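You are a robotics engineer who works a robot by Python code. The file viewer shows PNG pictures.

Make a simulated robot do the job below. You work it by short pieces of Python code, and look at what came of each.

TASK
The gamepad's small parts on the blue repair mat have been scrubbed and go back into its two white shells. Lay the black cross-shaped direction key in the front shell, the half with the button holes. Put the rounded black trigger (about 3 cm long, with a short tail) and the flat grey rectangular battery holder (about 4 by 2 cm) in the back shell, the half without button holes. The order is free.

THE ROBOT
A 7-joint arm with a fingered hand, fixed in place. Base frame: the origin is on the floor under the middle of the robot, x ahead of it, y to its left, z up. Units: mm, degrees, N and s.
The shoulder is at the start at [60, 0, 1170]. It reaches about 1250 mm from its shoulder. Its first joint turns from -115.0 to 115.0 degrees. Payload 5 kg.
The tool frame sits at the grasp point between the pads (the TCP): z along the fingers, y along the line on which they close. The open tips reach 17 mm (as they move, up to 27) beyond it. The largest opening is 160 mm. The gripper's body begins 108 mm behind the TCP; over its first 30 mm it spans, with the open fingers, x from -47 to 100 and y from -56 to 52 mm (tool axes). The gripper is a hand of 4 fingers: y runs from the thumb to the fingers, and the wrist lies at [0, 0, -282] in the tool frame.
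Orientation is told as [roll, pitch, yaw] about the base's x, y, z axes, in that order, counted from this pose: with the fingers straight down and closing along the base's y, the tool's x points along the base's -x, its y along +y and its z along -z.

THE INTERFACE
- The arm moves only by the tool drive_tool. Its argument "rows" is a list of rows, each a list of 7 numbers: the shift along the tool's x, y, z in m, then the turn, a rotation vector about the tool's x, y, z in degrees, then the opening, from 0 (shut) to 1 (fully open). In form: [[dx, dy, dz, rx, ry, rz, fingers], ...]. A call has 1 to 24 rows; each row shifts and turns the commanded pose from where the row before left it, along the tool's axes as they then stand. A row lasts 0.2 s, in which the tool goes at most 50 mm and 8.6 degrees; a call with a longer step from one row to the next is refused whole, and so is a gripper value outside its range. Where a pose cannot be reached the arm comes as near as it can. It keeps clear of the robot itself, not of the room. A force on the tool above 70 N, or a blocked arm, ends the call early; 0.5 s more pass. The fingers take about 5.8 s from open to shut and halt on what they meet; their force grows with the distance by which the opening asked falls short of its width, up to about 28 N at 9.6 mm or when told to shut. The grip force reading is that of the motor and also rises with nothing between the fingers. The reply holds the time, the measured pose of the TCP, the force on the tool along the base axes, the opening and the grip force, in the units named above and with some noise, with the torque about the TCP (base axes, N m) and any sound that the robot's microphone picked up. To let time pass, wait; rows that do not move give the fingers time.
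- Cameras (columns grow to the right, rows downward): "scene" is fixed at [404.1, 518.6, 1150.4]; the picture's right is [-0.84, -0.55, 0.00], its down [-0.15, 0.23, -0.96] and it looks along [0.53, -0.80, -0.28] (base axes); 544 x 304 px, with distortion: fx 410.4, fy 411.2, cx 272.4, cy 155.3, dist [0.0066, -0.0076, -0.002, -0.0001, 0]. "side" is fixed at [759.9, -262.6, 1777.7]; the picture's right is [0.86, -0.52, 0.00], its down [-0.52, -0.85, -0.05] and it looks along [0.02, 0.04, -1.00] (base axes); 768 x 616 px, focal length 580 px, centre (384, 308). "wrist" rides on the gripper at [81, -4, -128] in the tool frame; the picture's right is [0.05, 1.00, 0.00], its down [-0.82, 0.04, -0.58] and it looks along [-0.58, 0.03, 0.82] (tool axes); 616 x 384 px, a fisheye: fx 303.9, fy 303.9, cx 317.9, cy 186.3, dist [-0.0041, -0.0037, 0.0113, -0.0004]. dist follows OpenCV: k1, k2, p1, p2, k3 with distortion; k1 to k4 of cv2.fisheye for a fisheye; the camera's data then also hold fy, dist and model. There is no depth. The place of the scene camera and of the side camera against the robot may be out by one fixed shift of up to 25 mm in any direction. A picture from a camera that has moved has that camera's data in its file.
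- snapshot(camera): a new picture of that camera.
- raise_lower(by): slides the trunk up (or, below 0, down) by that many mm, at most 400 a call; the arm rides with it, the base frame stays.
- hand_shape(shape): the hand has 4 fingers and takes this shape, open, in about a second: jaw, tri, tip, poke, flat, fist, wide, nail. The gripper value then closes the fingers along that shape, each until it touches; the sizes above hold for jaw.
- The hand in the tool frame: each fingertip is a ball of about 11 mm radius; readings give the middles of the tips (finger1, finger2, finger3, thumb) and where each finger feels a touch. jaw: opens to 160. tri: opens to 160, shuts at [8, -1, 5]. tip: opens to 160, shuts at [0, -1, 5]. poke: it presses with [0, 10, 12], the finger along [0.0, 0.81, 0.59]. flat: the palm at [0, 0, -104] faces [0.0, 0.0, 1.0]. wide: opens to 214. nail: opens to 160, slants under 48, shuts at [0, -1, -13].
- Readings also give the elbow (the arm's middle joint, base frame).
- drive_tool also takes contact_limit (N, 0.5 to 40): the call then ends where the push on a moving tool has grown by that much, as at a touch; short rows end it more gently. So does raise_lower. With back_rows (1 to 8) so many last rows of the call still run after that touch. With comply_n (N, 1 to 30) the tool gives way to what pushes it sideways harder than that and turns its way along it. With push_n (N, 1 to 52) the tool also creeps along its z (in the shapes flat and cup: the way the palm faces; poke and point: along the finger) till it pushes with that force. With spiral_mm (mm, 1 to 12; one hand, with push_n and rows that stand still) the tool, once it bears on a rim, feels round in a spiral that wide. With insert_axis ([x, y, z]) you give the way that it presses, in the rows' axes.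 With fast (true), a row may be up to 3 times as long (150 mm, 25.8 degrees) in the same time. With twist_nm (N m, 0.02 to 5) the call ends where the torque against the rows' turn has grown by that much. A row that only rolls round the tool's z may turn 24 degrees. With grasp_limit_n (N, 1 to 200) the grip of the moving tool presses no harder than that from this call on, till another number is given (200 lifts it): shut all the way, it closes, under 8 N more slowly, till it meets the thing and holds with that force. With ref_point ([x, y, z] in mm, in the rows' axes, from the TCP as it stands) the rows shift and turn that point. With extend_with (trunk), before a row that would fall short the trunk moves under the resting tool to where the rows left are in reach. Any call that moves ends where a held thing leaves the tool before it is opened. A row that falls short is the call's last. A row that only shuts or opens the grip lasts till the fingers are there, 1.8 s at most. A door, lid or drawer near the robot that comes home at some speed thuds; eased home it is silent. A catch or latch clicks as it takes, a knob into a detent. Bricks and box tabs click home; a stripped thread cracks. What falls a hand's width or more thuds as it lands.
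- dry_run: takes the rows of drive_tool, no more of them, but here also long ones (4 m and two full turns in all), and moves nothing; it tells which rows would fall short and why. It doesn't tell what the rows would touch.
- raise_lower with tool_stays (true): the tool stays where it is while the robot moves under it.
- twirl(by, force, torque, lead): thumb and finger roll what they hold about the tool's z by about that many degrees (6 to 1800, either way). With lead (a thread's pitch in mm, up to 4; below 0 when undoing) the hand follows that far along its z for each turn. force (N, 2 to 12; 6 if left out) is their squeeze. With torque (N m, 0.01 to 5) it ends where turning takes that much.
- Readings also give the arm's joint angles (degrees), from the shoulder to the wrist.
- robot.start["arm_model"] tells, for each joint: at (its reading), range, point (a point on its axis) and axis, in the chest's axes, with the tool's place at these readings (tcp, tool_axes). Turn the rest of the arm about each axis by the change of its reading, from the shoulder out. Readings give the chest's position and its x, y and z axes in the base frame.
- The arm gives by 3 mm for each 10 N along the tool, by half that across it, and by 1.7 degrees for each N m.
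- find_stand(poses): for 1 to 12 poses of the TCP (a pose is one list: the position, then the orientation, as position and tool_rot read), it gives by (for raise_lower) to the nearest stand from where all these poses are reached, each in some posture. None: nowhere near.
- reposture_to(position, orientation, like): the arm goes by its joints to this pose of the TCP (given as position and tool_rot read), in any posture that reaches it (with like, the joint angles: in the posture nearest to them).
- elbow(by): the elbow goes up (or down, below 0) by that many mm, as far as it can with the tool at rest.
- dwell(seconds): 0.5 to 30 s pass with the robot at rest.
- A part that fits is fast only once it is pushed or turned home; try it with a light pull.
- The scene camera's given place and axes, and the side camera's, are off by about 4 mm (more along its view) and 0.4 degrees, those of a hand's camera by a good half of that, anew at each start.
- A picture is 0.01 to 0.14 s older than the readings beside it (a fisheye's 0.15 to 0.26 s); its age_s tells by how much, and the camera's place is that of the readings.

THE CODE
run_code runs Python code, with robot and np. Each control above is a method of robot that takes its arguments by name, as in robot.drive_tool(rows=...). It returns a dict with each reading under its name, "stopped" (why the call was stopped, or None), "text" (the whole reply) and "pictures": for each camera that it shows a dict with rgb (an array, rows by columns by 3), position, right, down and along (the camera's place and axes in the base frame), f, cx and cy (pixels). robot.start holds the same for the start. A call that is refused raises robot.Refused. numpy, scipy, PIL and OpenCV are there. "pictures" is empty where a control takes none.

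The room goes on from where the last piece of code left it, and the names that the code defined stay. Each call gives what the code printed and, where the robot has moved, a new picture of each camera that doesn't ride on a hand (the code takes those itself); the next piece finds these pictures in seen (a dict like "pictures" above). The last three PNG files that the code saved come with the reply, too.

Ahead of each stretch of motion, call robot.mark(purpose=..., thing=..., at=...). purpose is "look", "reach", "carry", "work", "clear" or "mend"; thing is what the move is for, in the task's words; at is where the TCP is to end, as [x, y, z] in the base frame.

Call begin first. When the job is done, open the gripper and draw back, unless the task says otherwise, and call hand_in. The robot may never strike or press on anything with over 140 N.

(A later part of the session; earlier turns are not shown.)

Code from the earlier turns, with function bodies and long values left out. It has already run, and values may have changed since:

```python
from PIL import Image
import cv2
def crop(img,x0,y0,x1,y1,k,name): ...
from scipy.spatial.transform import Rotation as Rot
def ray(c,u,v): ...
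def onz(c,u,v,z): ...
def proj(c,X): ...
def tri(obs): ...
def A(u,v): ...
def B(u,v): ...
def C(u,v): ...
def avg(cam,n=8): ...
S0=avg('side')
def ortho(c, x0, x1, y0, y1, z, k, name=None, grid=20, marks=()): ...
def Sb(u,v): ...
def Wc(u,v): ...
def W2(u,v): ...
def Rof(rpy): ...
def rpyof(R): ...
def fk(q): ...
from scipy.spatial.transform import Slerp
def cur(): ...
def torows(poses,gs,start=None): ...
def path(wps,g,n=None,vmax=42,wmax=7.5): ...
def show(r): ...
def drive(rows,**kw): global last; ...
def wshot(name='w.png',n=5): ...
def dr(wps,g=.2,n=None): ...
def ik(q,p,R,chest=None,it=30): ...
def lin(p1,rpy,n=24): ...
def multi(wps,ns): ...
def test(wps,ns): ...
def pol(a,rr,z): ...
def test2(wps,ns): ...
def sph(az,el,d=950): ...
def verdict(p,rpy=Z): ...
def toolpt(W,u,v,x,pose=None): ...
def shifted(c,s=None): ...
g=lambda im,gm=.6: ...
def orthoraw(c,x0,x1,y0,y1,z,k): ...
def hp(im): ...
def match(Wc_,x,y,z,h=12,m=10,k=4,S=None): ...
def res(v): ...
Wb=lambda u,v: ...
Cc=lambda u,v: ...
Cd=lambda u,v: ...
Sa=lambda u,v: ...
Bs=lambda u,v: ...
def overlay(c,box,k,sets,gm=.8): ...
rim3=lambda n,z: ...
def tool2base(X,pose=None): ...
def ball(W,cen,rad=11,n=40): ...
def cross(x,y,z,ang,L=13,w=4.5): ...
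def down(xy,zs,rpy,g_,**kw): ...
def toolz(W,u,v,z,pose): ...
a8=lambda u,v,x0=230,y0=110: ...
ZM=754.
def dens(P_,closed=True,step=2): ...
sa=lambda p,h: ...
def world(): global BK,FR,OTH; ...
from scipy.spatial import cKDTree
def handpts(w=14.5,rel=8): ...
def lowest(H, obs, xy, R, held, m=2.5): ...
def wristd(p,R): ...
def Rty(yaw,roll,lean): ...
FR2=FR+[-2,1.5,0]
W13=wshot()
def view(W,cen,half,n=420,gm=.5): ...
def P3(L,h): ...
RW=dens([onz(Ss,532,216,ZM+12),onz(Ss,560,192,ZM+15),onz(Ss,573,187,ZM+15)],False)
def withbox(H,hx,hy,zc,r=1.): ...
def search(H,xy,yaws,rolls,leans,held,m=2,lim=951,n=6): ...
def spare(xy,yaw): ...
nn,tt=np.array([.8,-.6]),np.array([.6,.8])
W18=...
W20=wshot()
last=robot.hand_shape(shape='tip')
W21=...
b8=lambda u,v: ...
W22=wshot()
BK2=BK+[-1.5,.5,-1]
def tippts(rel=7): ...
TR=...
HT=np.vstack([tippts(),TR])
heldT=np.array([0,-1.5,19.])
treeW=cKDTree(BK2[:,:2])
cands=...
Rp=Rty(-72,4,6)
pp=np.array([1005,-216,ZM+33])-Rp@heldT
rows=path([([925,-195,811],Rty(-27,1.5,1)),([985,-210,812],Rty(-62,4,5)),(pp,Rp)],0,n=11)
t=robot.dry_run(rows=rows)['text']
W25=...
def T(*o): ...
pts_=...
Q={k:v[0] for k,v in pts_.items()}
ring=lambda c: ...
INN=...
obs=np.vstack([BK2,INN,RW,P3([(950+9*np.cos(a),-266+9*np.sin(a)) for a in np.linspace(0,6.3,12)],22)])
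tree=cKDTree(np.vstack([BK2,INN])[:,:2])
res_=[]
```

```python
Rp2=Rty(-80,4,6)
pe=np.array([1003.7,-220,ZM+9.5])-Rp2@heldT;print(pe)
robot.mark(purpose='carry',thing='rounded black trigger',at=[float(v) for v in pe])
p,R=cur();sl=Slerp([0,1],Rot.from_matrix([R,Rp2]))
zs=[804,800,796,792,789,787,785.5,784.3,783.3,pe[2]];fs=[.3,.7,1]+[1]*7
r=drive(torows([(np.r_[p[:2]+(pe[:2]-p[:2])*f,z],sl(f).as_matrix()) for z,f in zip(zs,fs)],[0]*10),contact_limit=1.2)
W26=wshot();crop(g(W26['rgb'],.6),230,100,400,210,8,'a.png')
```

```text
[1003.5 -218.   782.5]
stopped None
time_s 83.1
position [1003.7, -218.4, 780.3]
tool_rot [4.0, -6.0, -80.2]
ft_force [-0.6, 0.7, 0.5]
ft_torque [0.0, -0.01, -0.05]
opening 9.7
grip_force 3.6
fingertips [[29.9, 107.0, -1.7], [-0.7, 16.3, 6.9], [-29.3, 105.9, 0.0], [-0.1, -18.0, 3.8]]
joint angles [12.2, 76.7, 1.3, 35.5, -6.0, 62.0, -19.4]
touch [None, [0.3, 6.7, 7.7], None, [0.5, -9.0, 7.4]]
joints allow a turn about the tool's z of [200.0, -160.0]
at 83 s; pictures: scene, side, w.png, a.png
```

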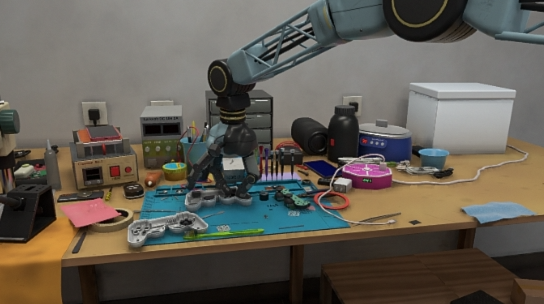

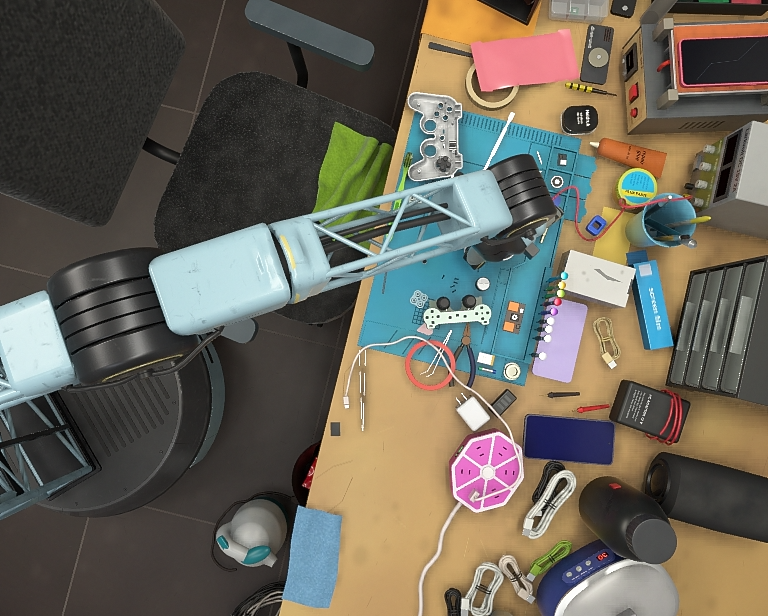

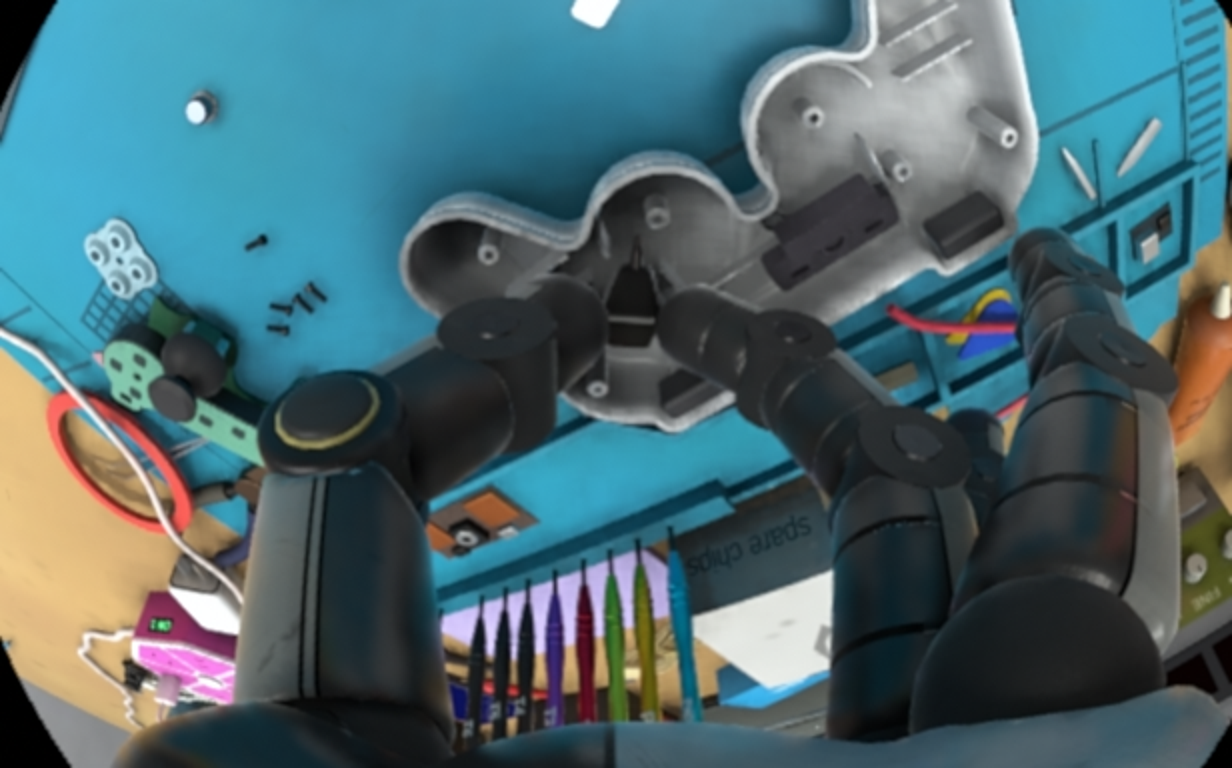

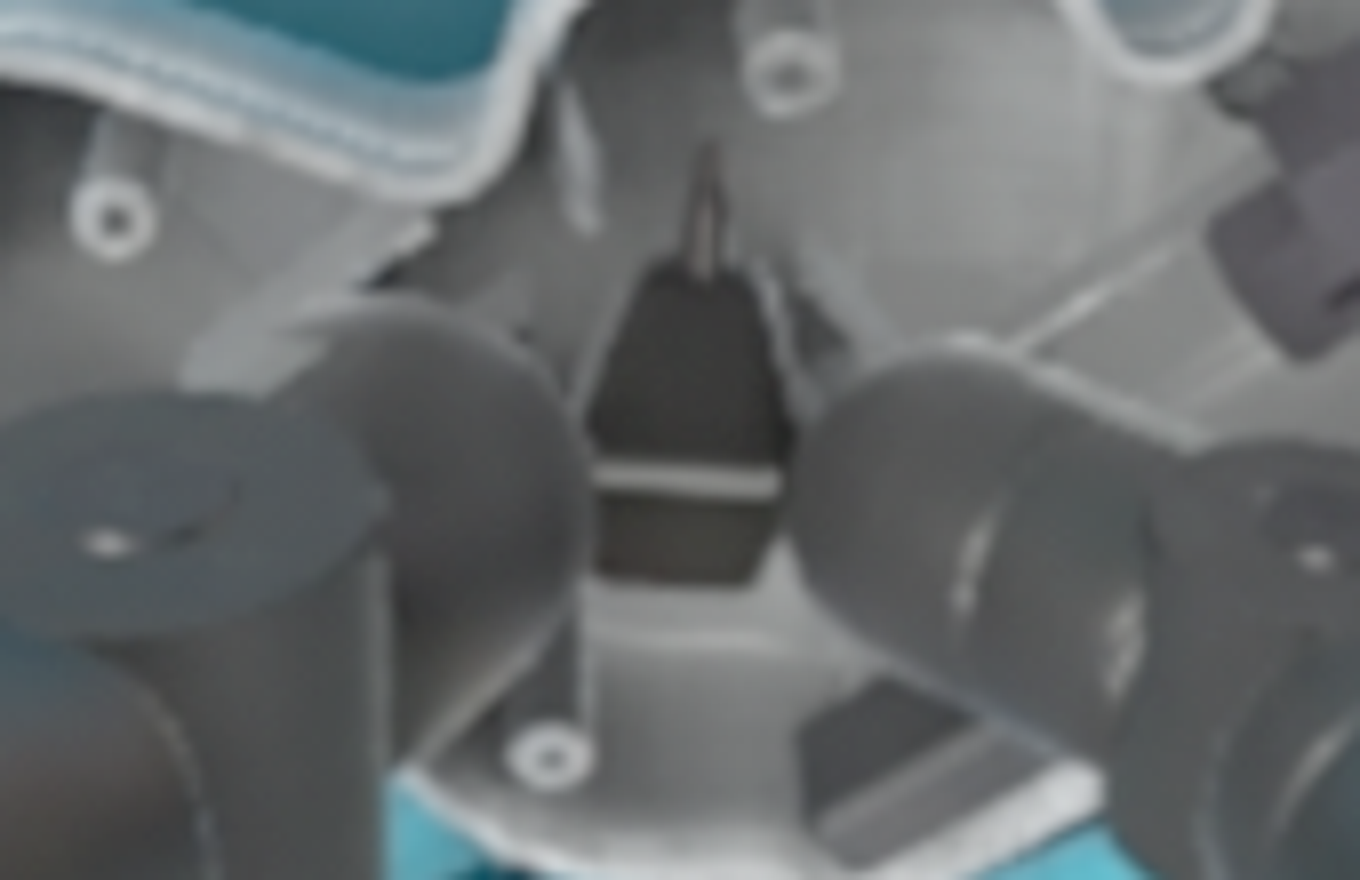

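```python
robot.mark(purpose='clear',thing='rounded black trigger',at=[1002.,-217.,820.])
r=drive([[0,0,0,0,0,0,18/160]]*3)
W27=wshot();crop(g(W27['rgb'],.6),230,100,400,210,8,'a.png')
```

```text
stopped None
time_s 85.0
position [1003.8, -218.5, 780.5]
tool_rot [4.0, -6.0, -80.2]
ft_force [0.5, -0.2, 0.3]
ft_torque [-0.01, -0.01, -0.01]
opening 18.6
grip_force 0.0
fingertips [[30.3, 123.9, -13.6], [0.1, 19.4, 6.2], [-30.3, 121.7, -12.3], [0.1, -21.5, 3.8]]
joint angles [12.2, 76.6, 1.3, 35.5, -6.0, 62.0, -19.4]
mean force [0.1, -0.05, -0.12]
joints allow a turn about the tool's z of [200.0, -160.0]
at 85 s; pictures: scene, side, w.png, a.png
```

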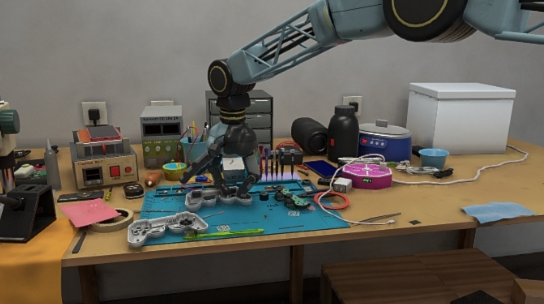

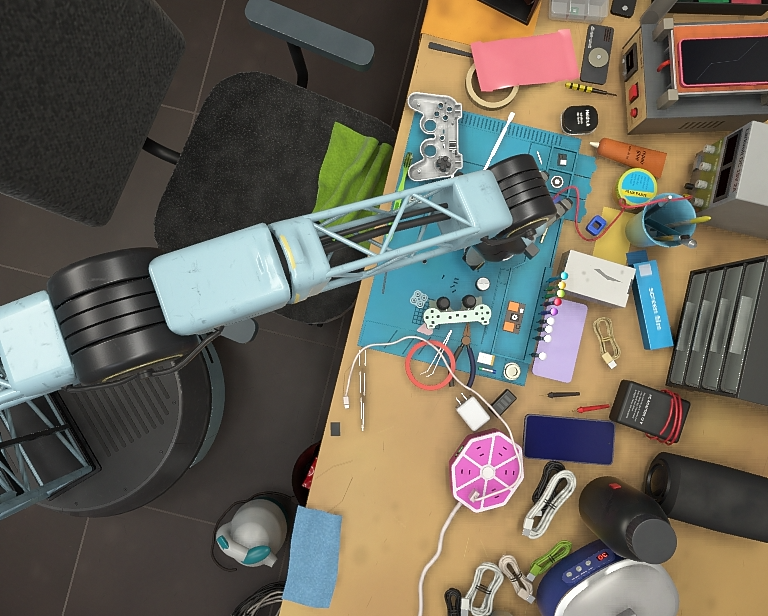

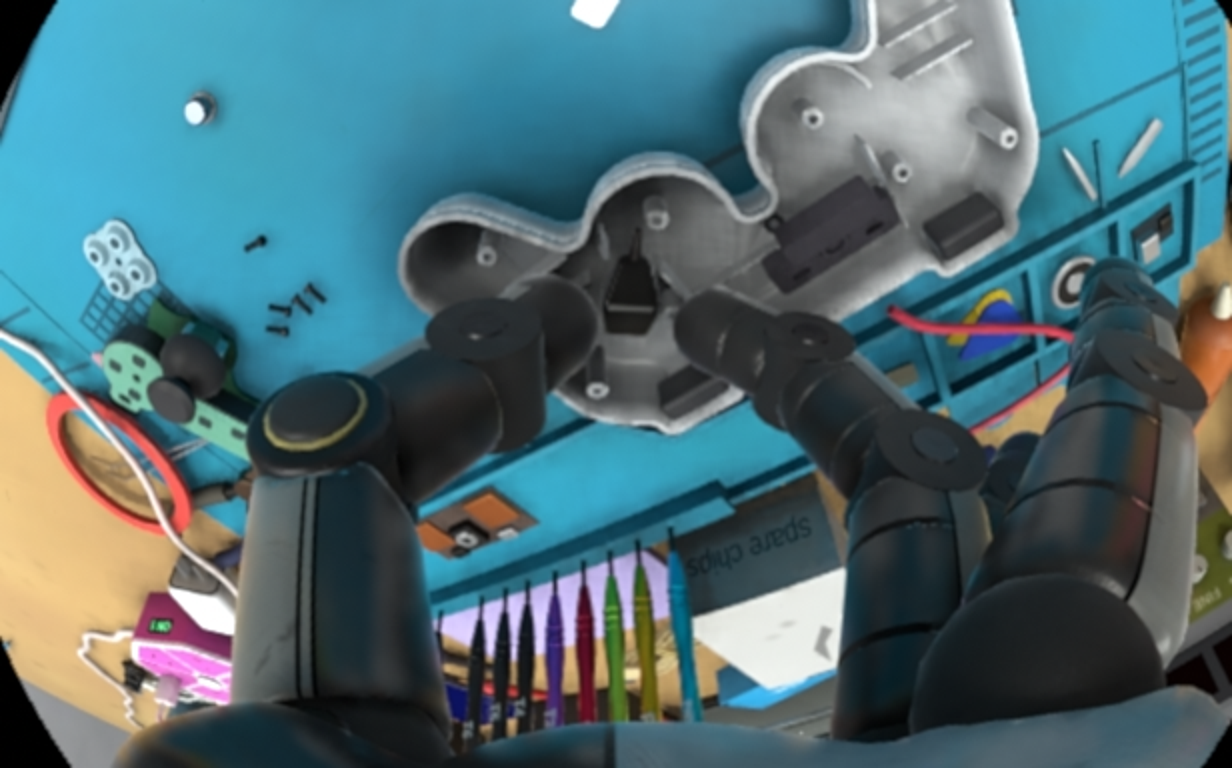

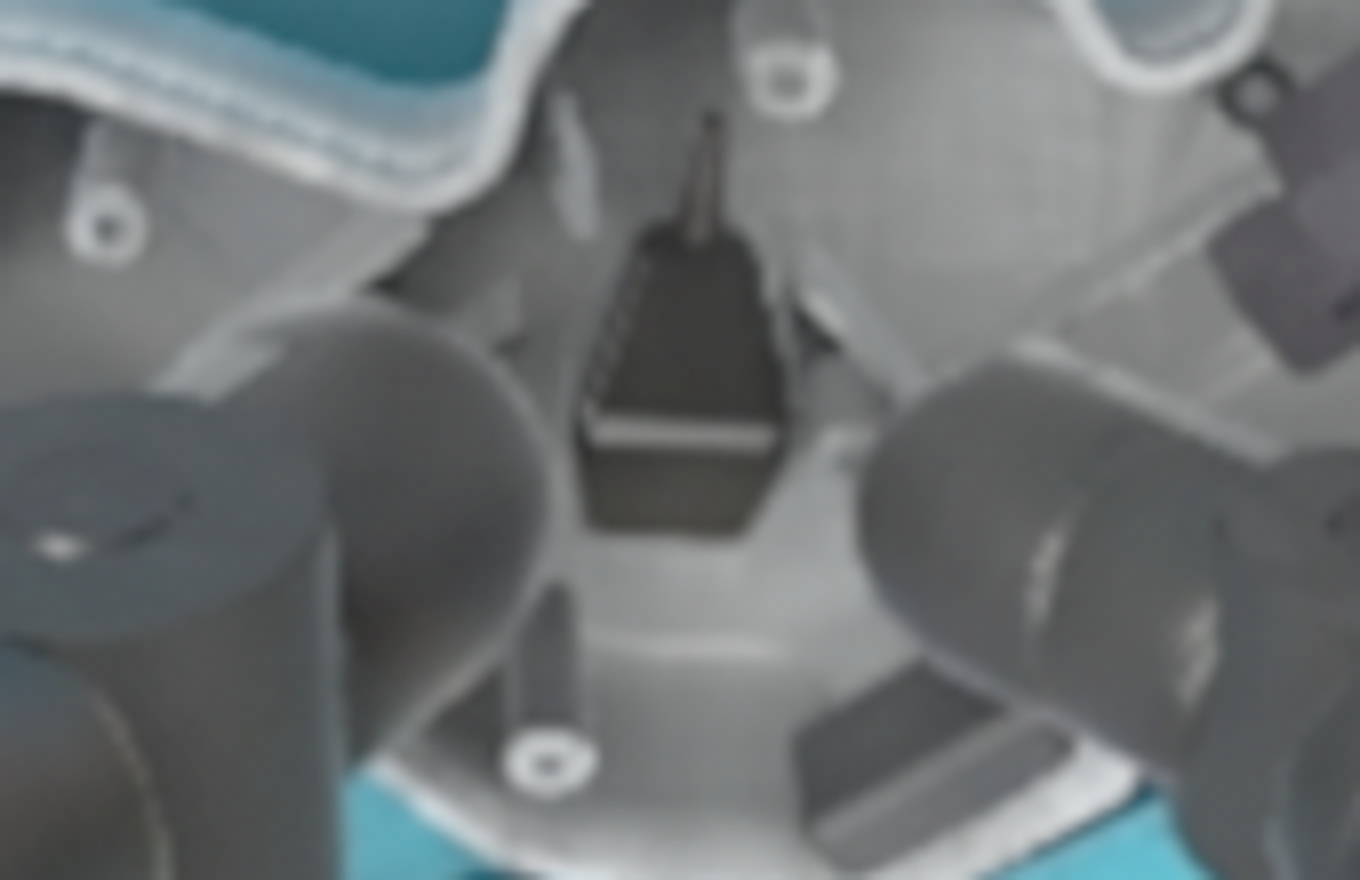

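```python
p,R=cur()
robot.mark(purpose='clear',thing='rounded black trigger',at=[640.,-330.,920.])
up=[(p+d_,R) for d_ in ([0,0,4],[0,0,13],[0,0,27],[-2,0,46])]
rows=torows(up,[18/160]*4)
save=last;last=dict(last,position=up[-1][0])
rows+=path([([950,-220,875],Rty(-76,3,5)),([640,-330,920],Rty(-70,0,0))],1.,n=18);last=save
t=robot.dry_run(rows=rows)['text'];print(t)
if 'every row' in t:
    drive(rows)
    S9=avg('side');C9=avg('scene')
    f=lambda S:cv2.resize(S['rgb'][80:400,350:570],None,fx=3.6,fy=3.6,interpolation=cv2.INTER_CUBIC)
    Image.fromarray(np.hstack([f(S0),f(S9)])).save('a.png')
    d=np.abs(S9['rgb'].astype(int)-S0['rgb']).clip(0,85).astype(np.uint8)*3
    Image.fromarray(cv2.resize(d[:,300:],None,fx=2,fy=2)).save('b.png')
    crop(C9['rgb'],110,165,360,260,6,'c.png')
```

```text
every row is in reach
fingertips at the last pose, as now bent (base frame): [[746.0, -258.0, 934.0], [658.0, -321.0, 914.0], [764.0, -315.0, 932.0], [619.0, -335.0, 916.0]]
stopped None
time_s 89.8
position [638.9, -326.3, 920.2]
tool_rot [0.2, -0.1, -70.3]
ft_force [0.1, -0.3, 0.2]
ft_torque [-0.02, -0.01, -0.02]
opening 159.7
grip_force 0.0
fingertips [[30.5, 124.5, -15.1], [0.0, 89.9, 7.8], [-30.3, 121.7, -12.3], [0.0, -93.1, 3.8]]
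joint angles [33.6, 34.4, 5.6, 102.5, -4.7, 43.1, -45.2]
joints allow a turn about the tool's z of [270.0, -170.0]
at 90 s; pictures: scene, side, a.png, b.png, c.png
```

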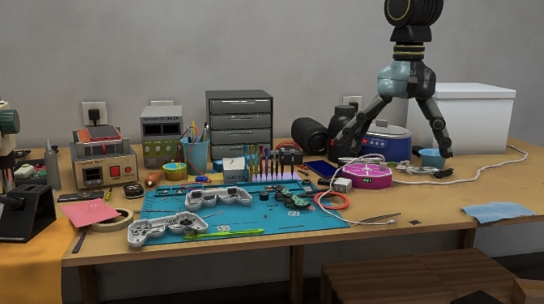

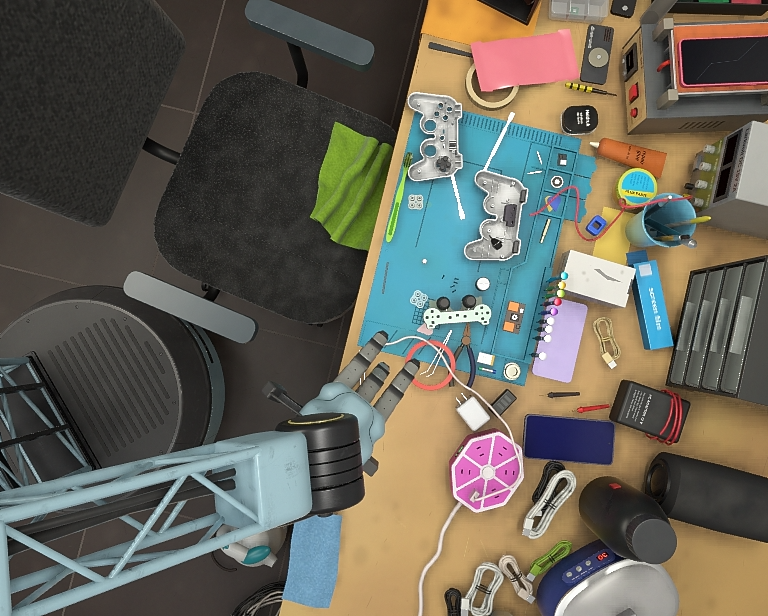

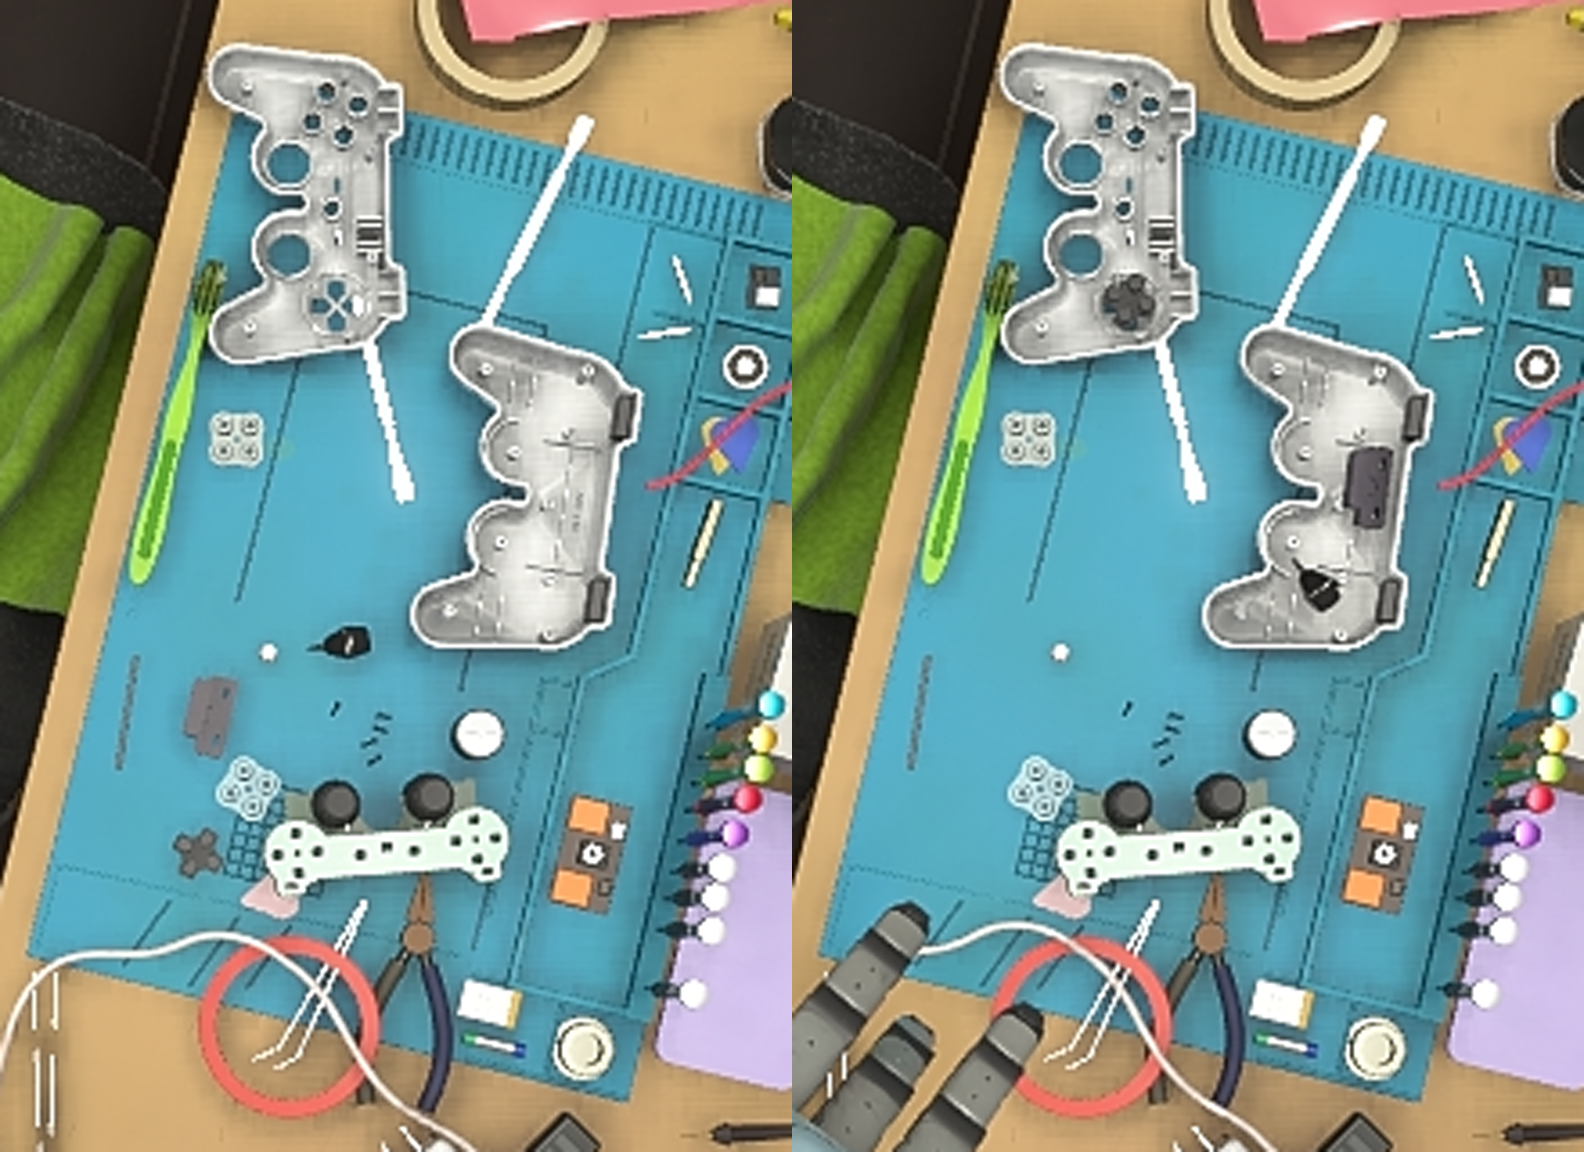

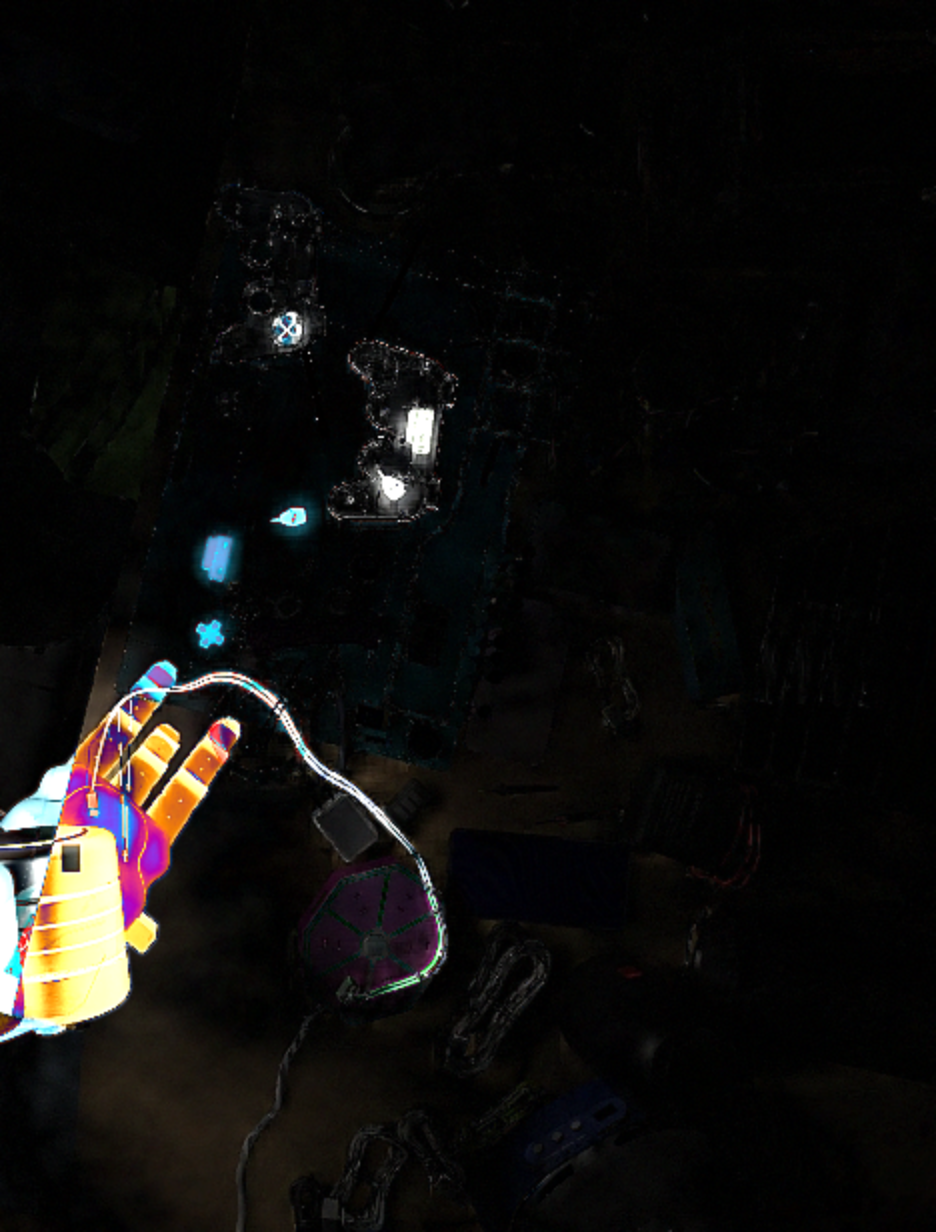

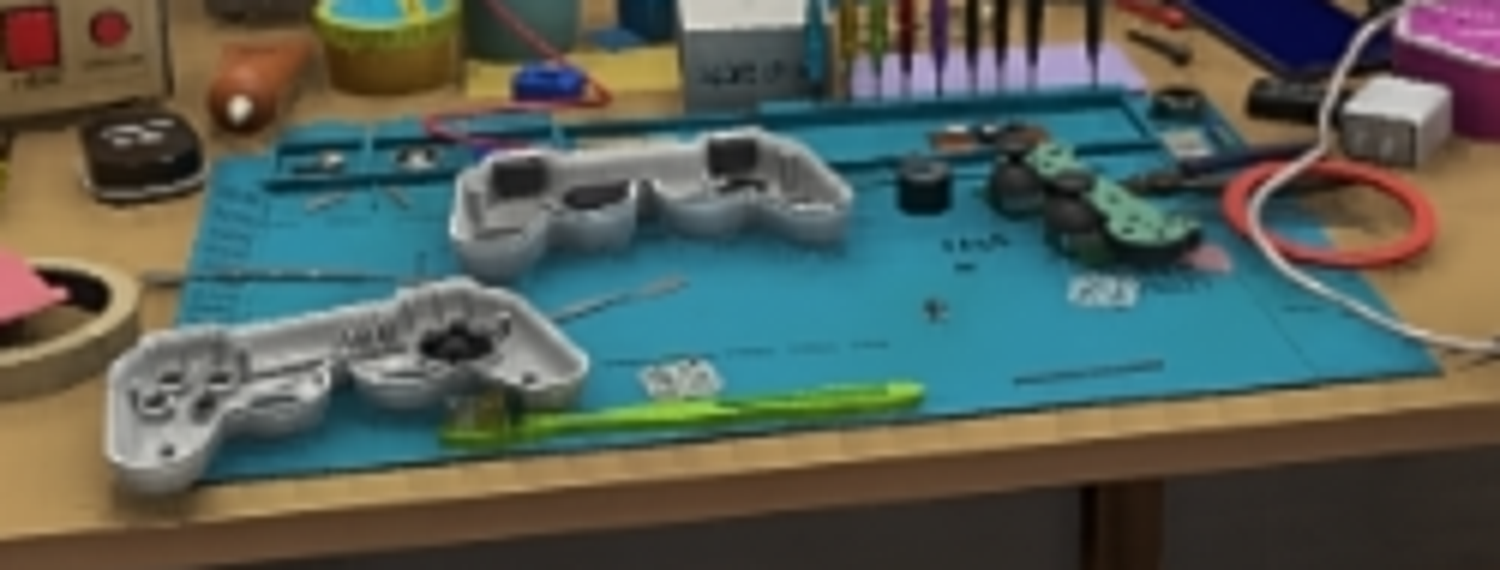

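Request:
hand_in()

```text
Handed in.
```

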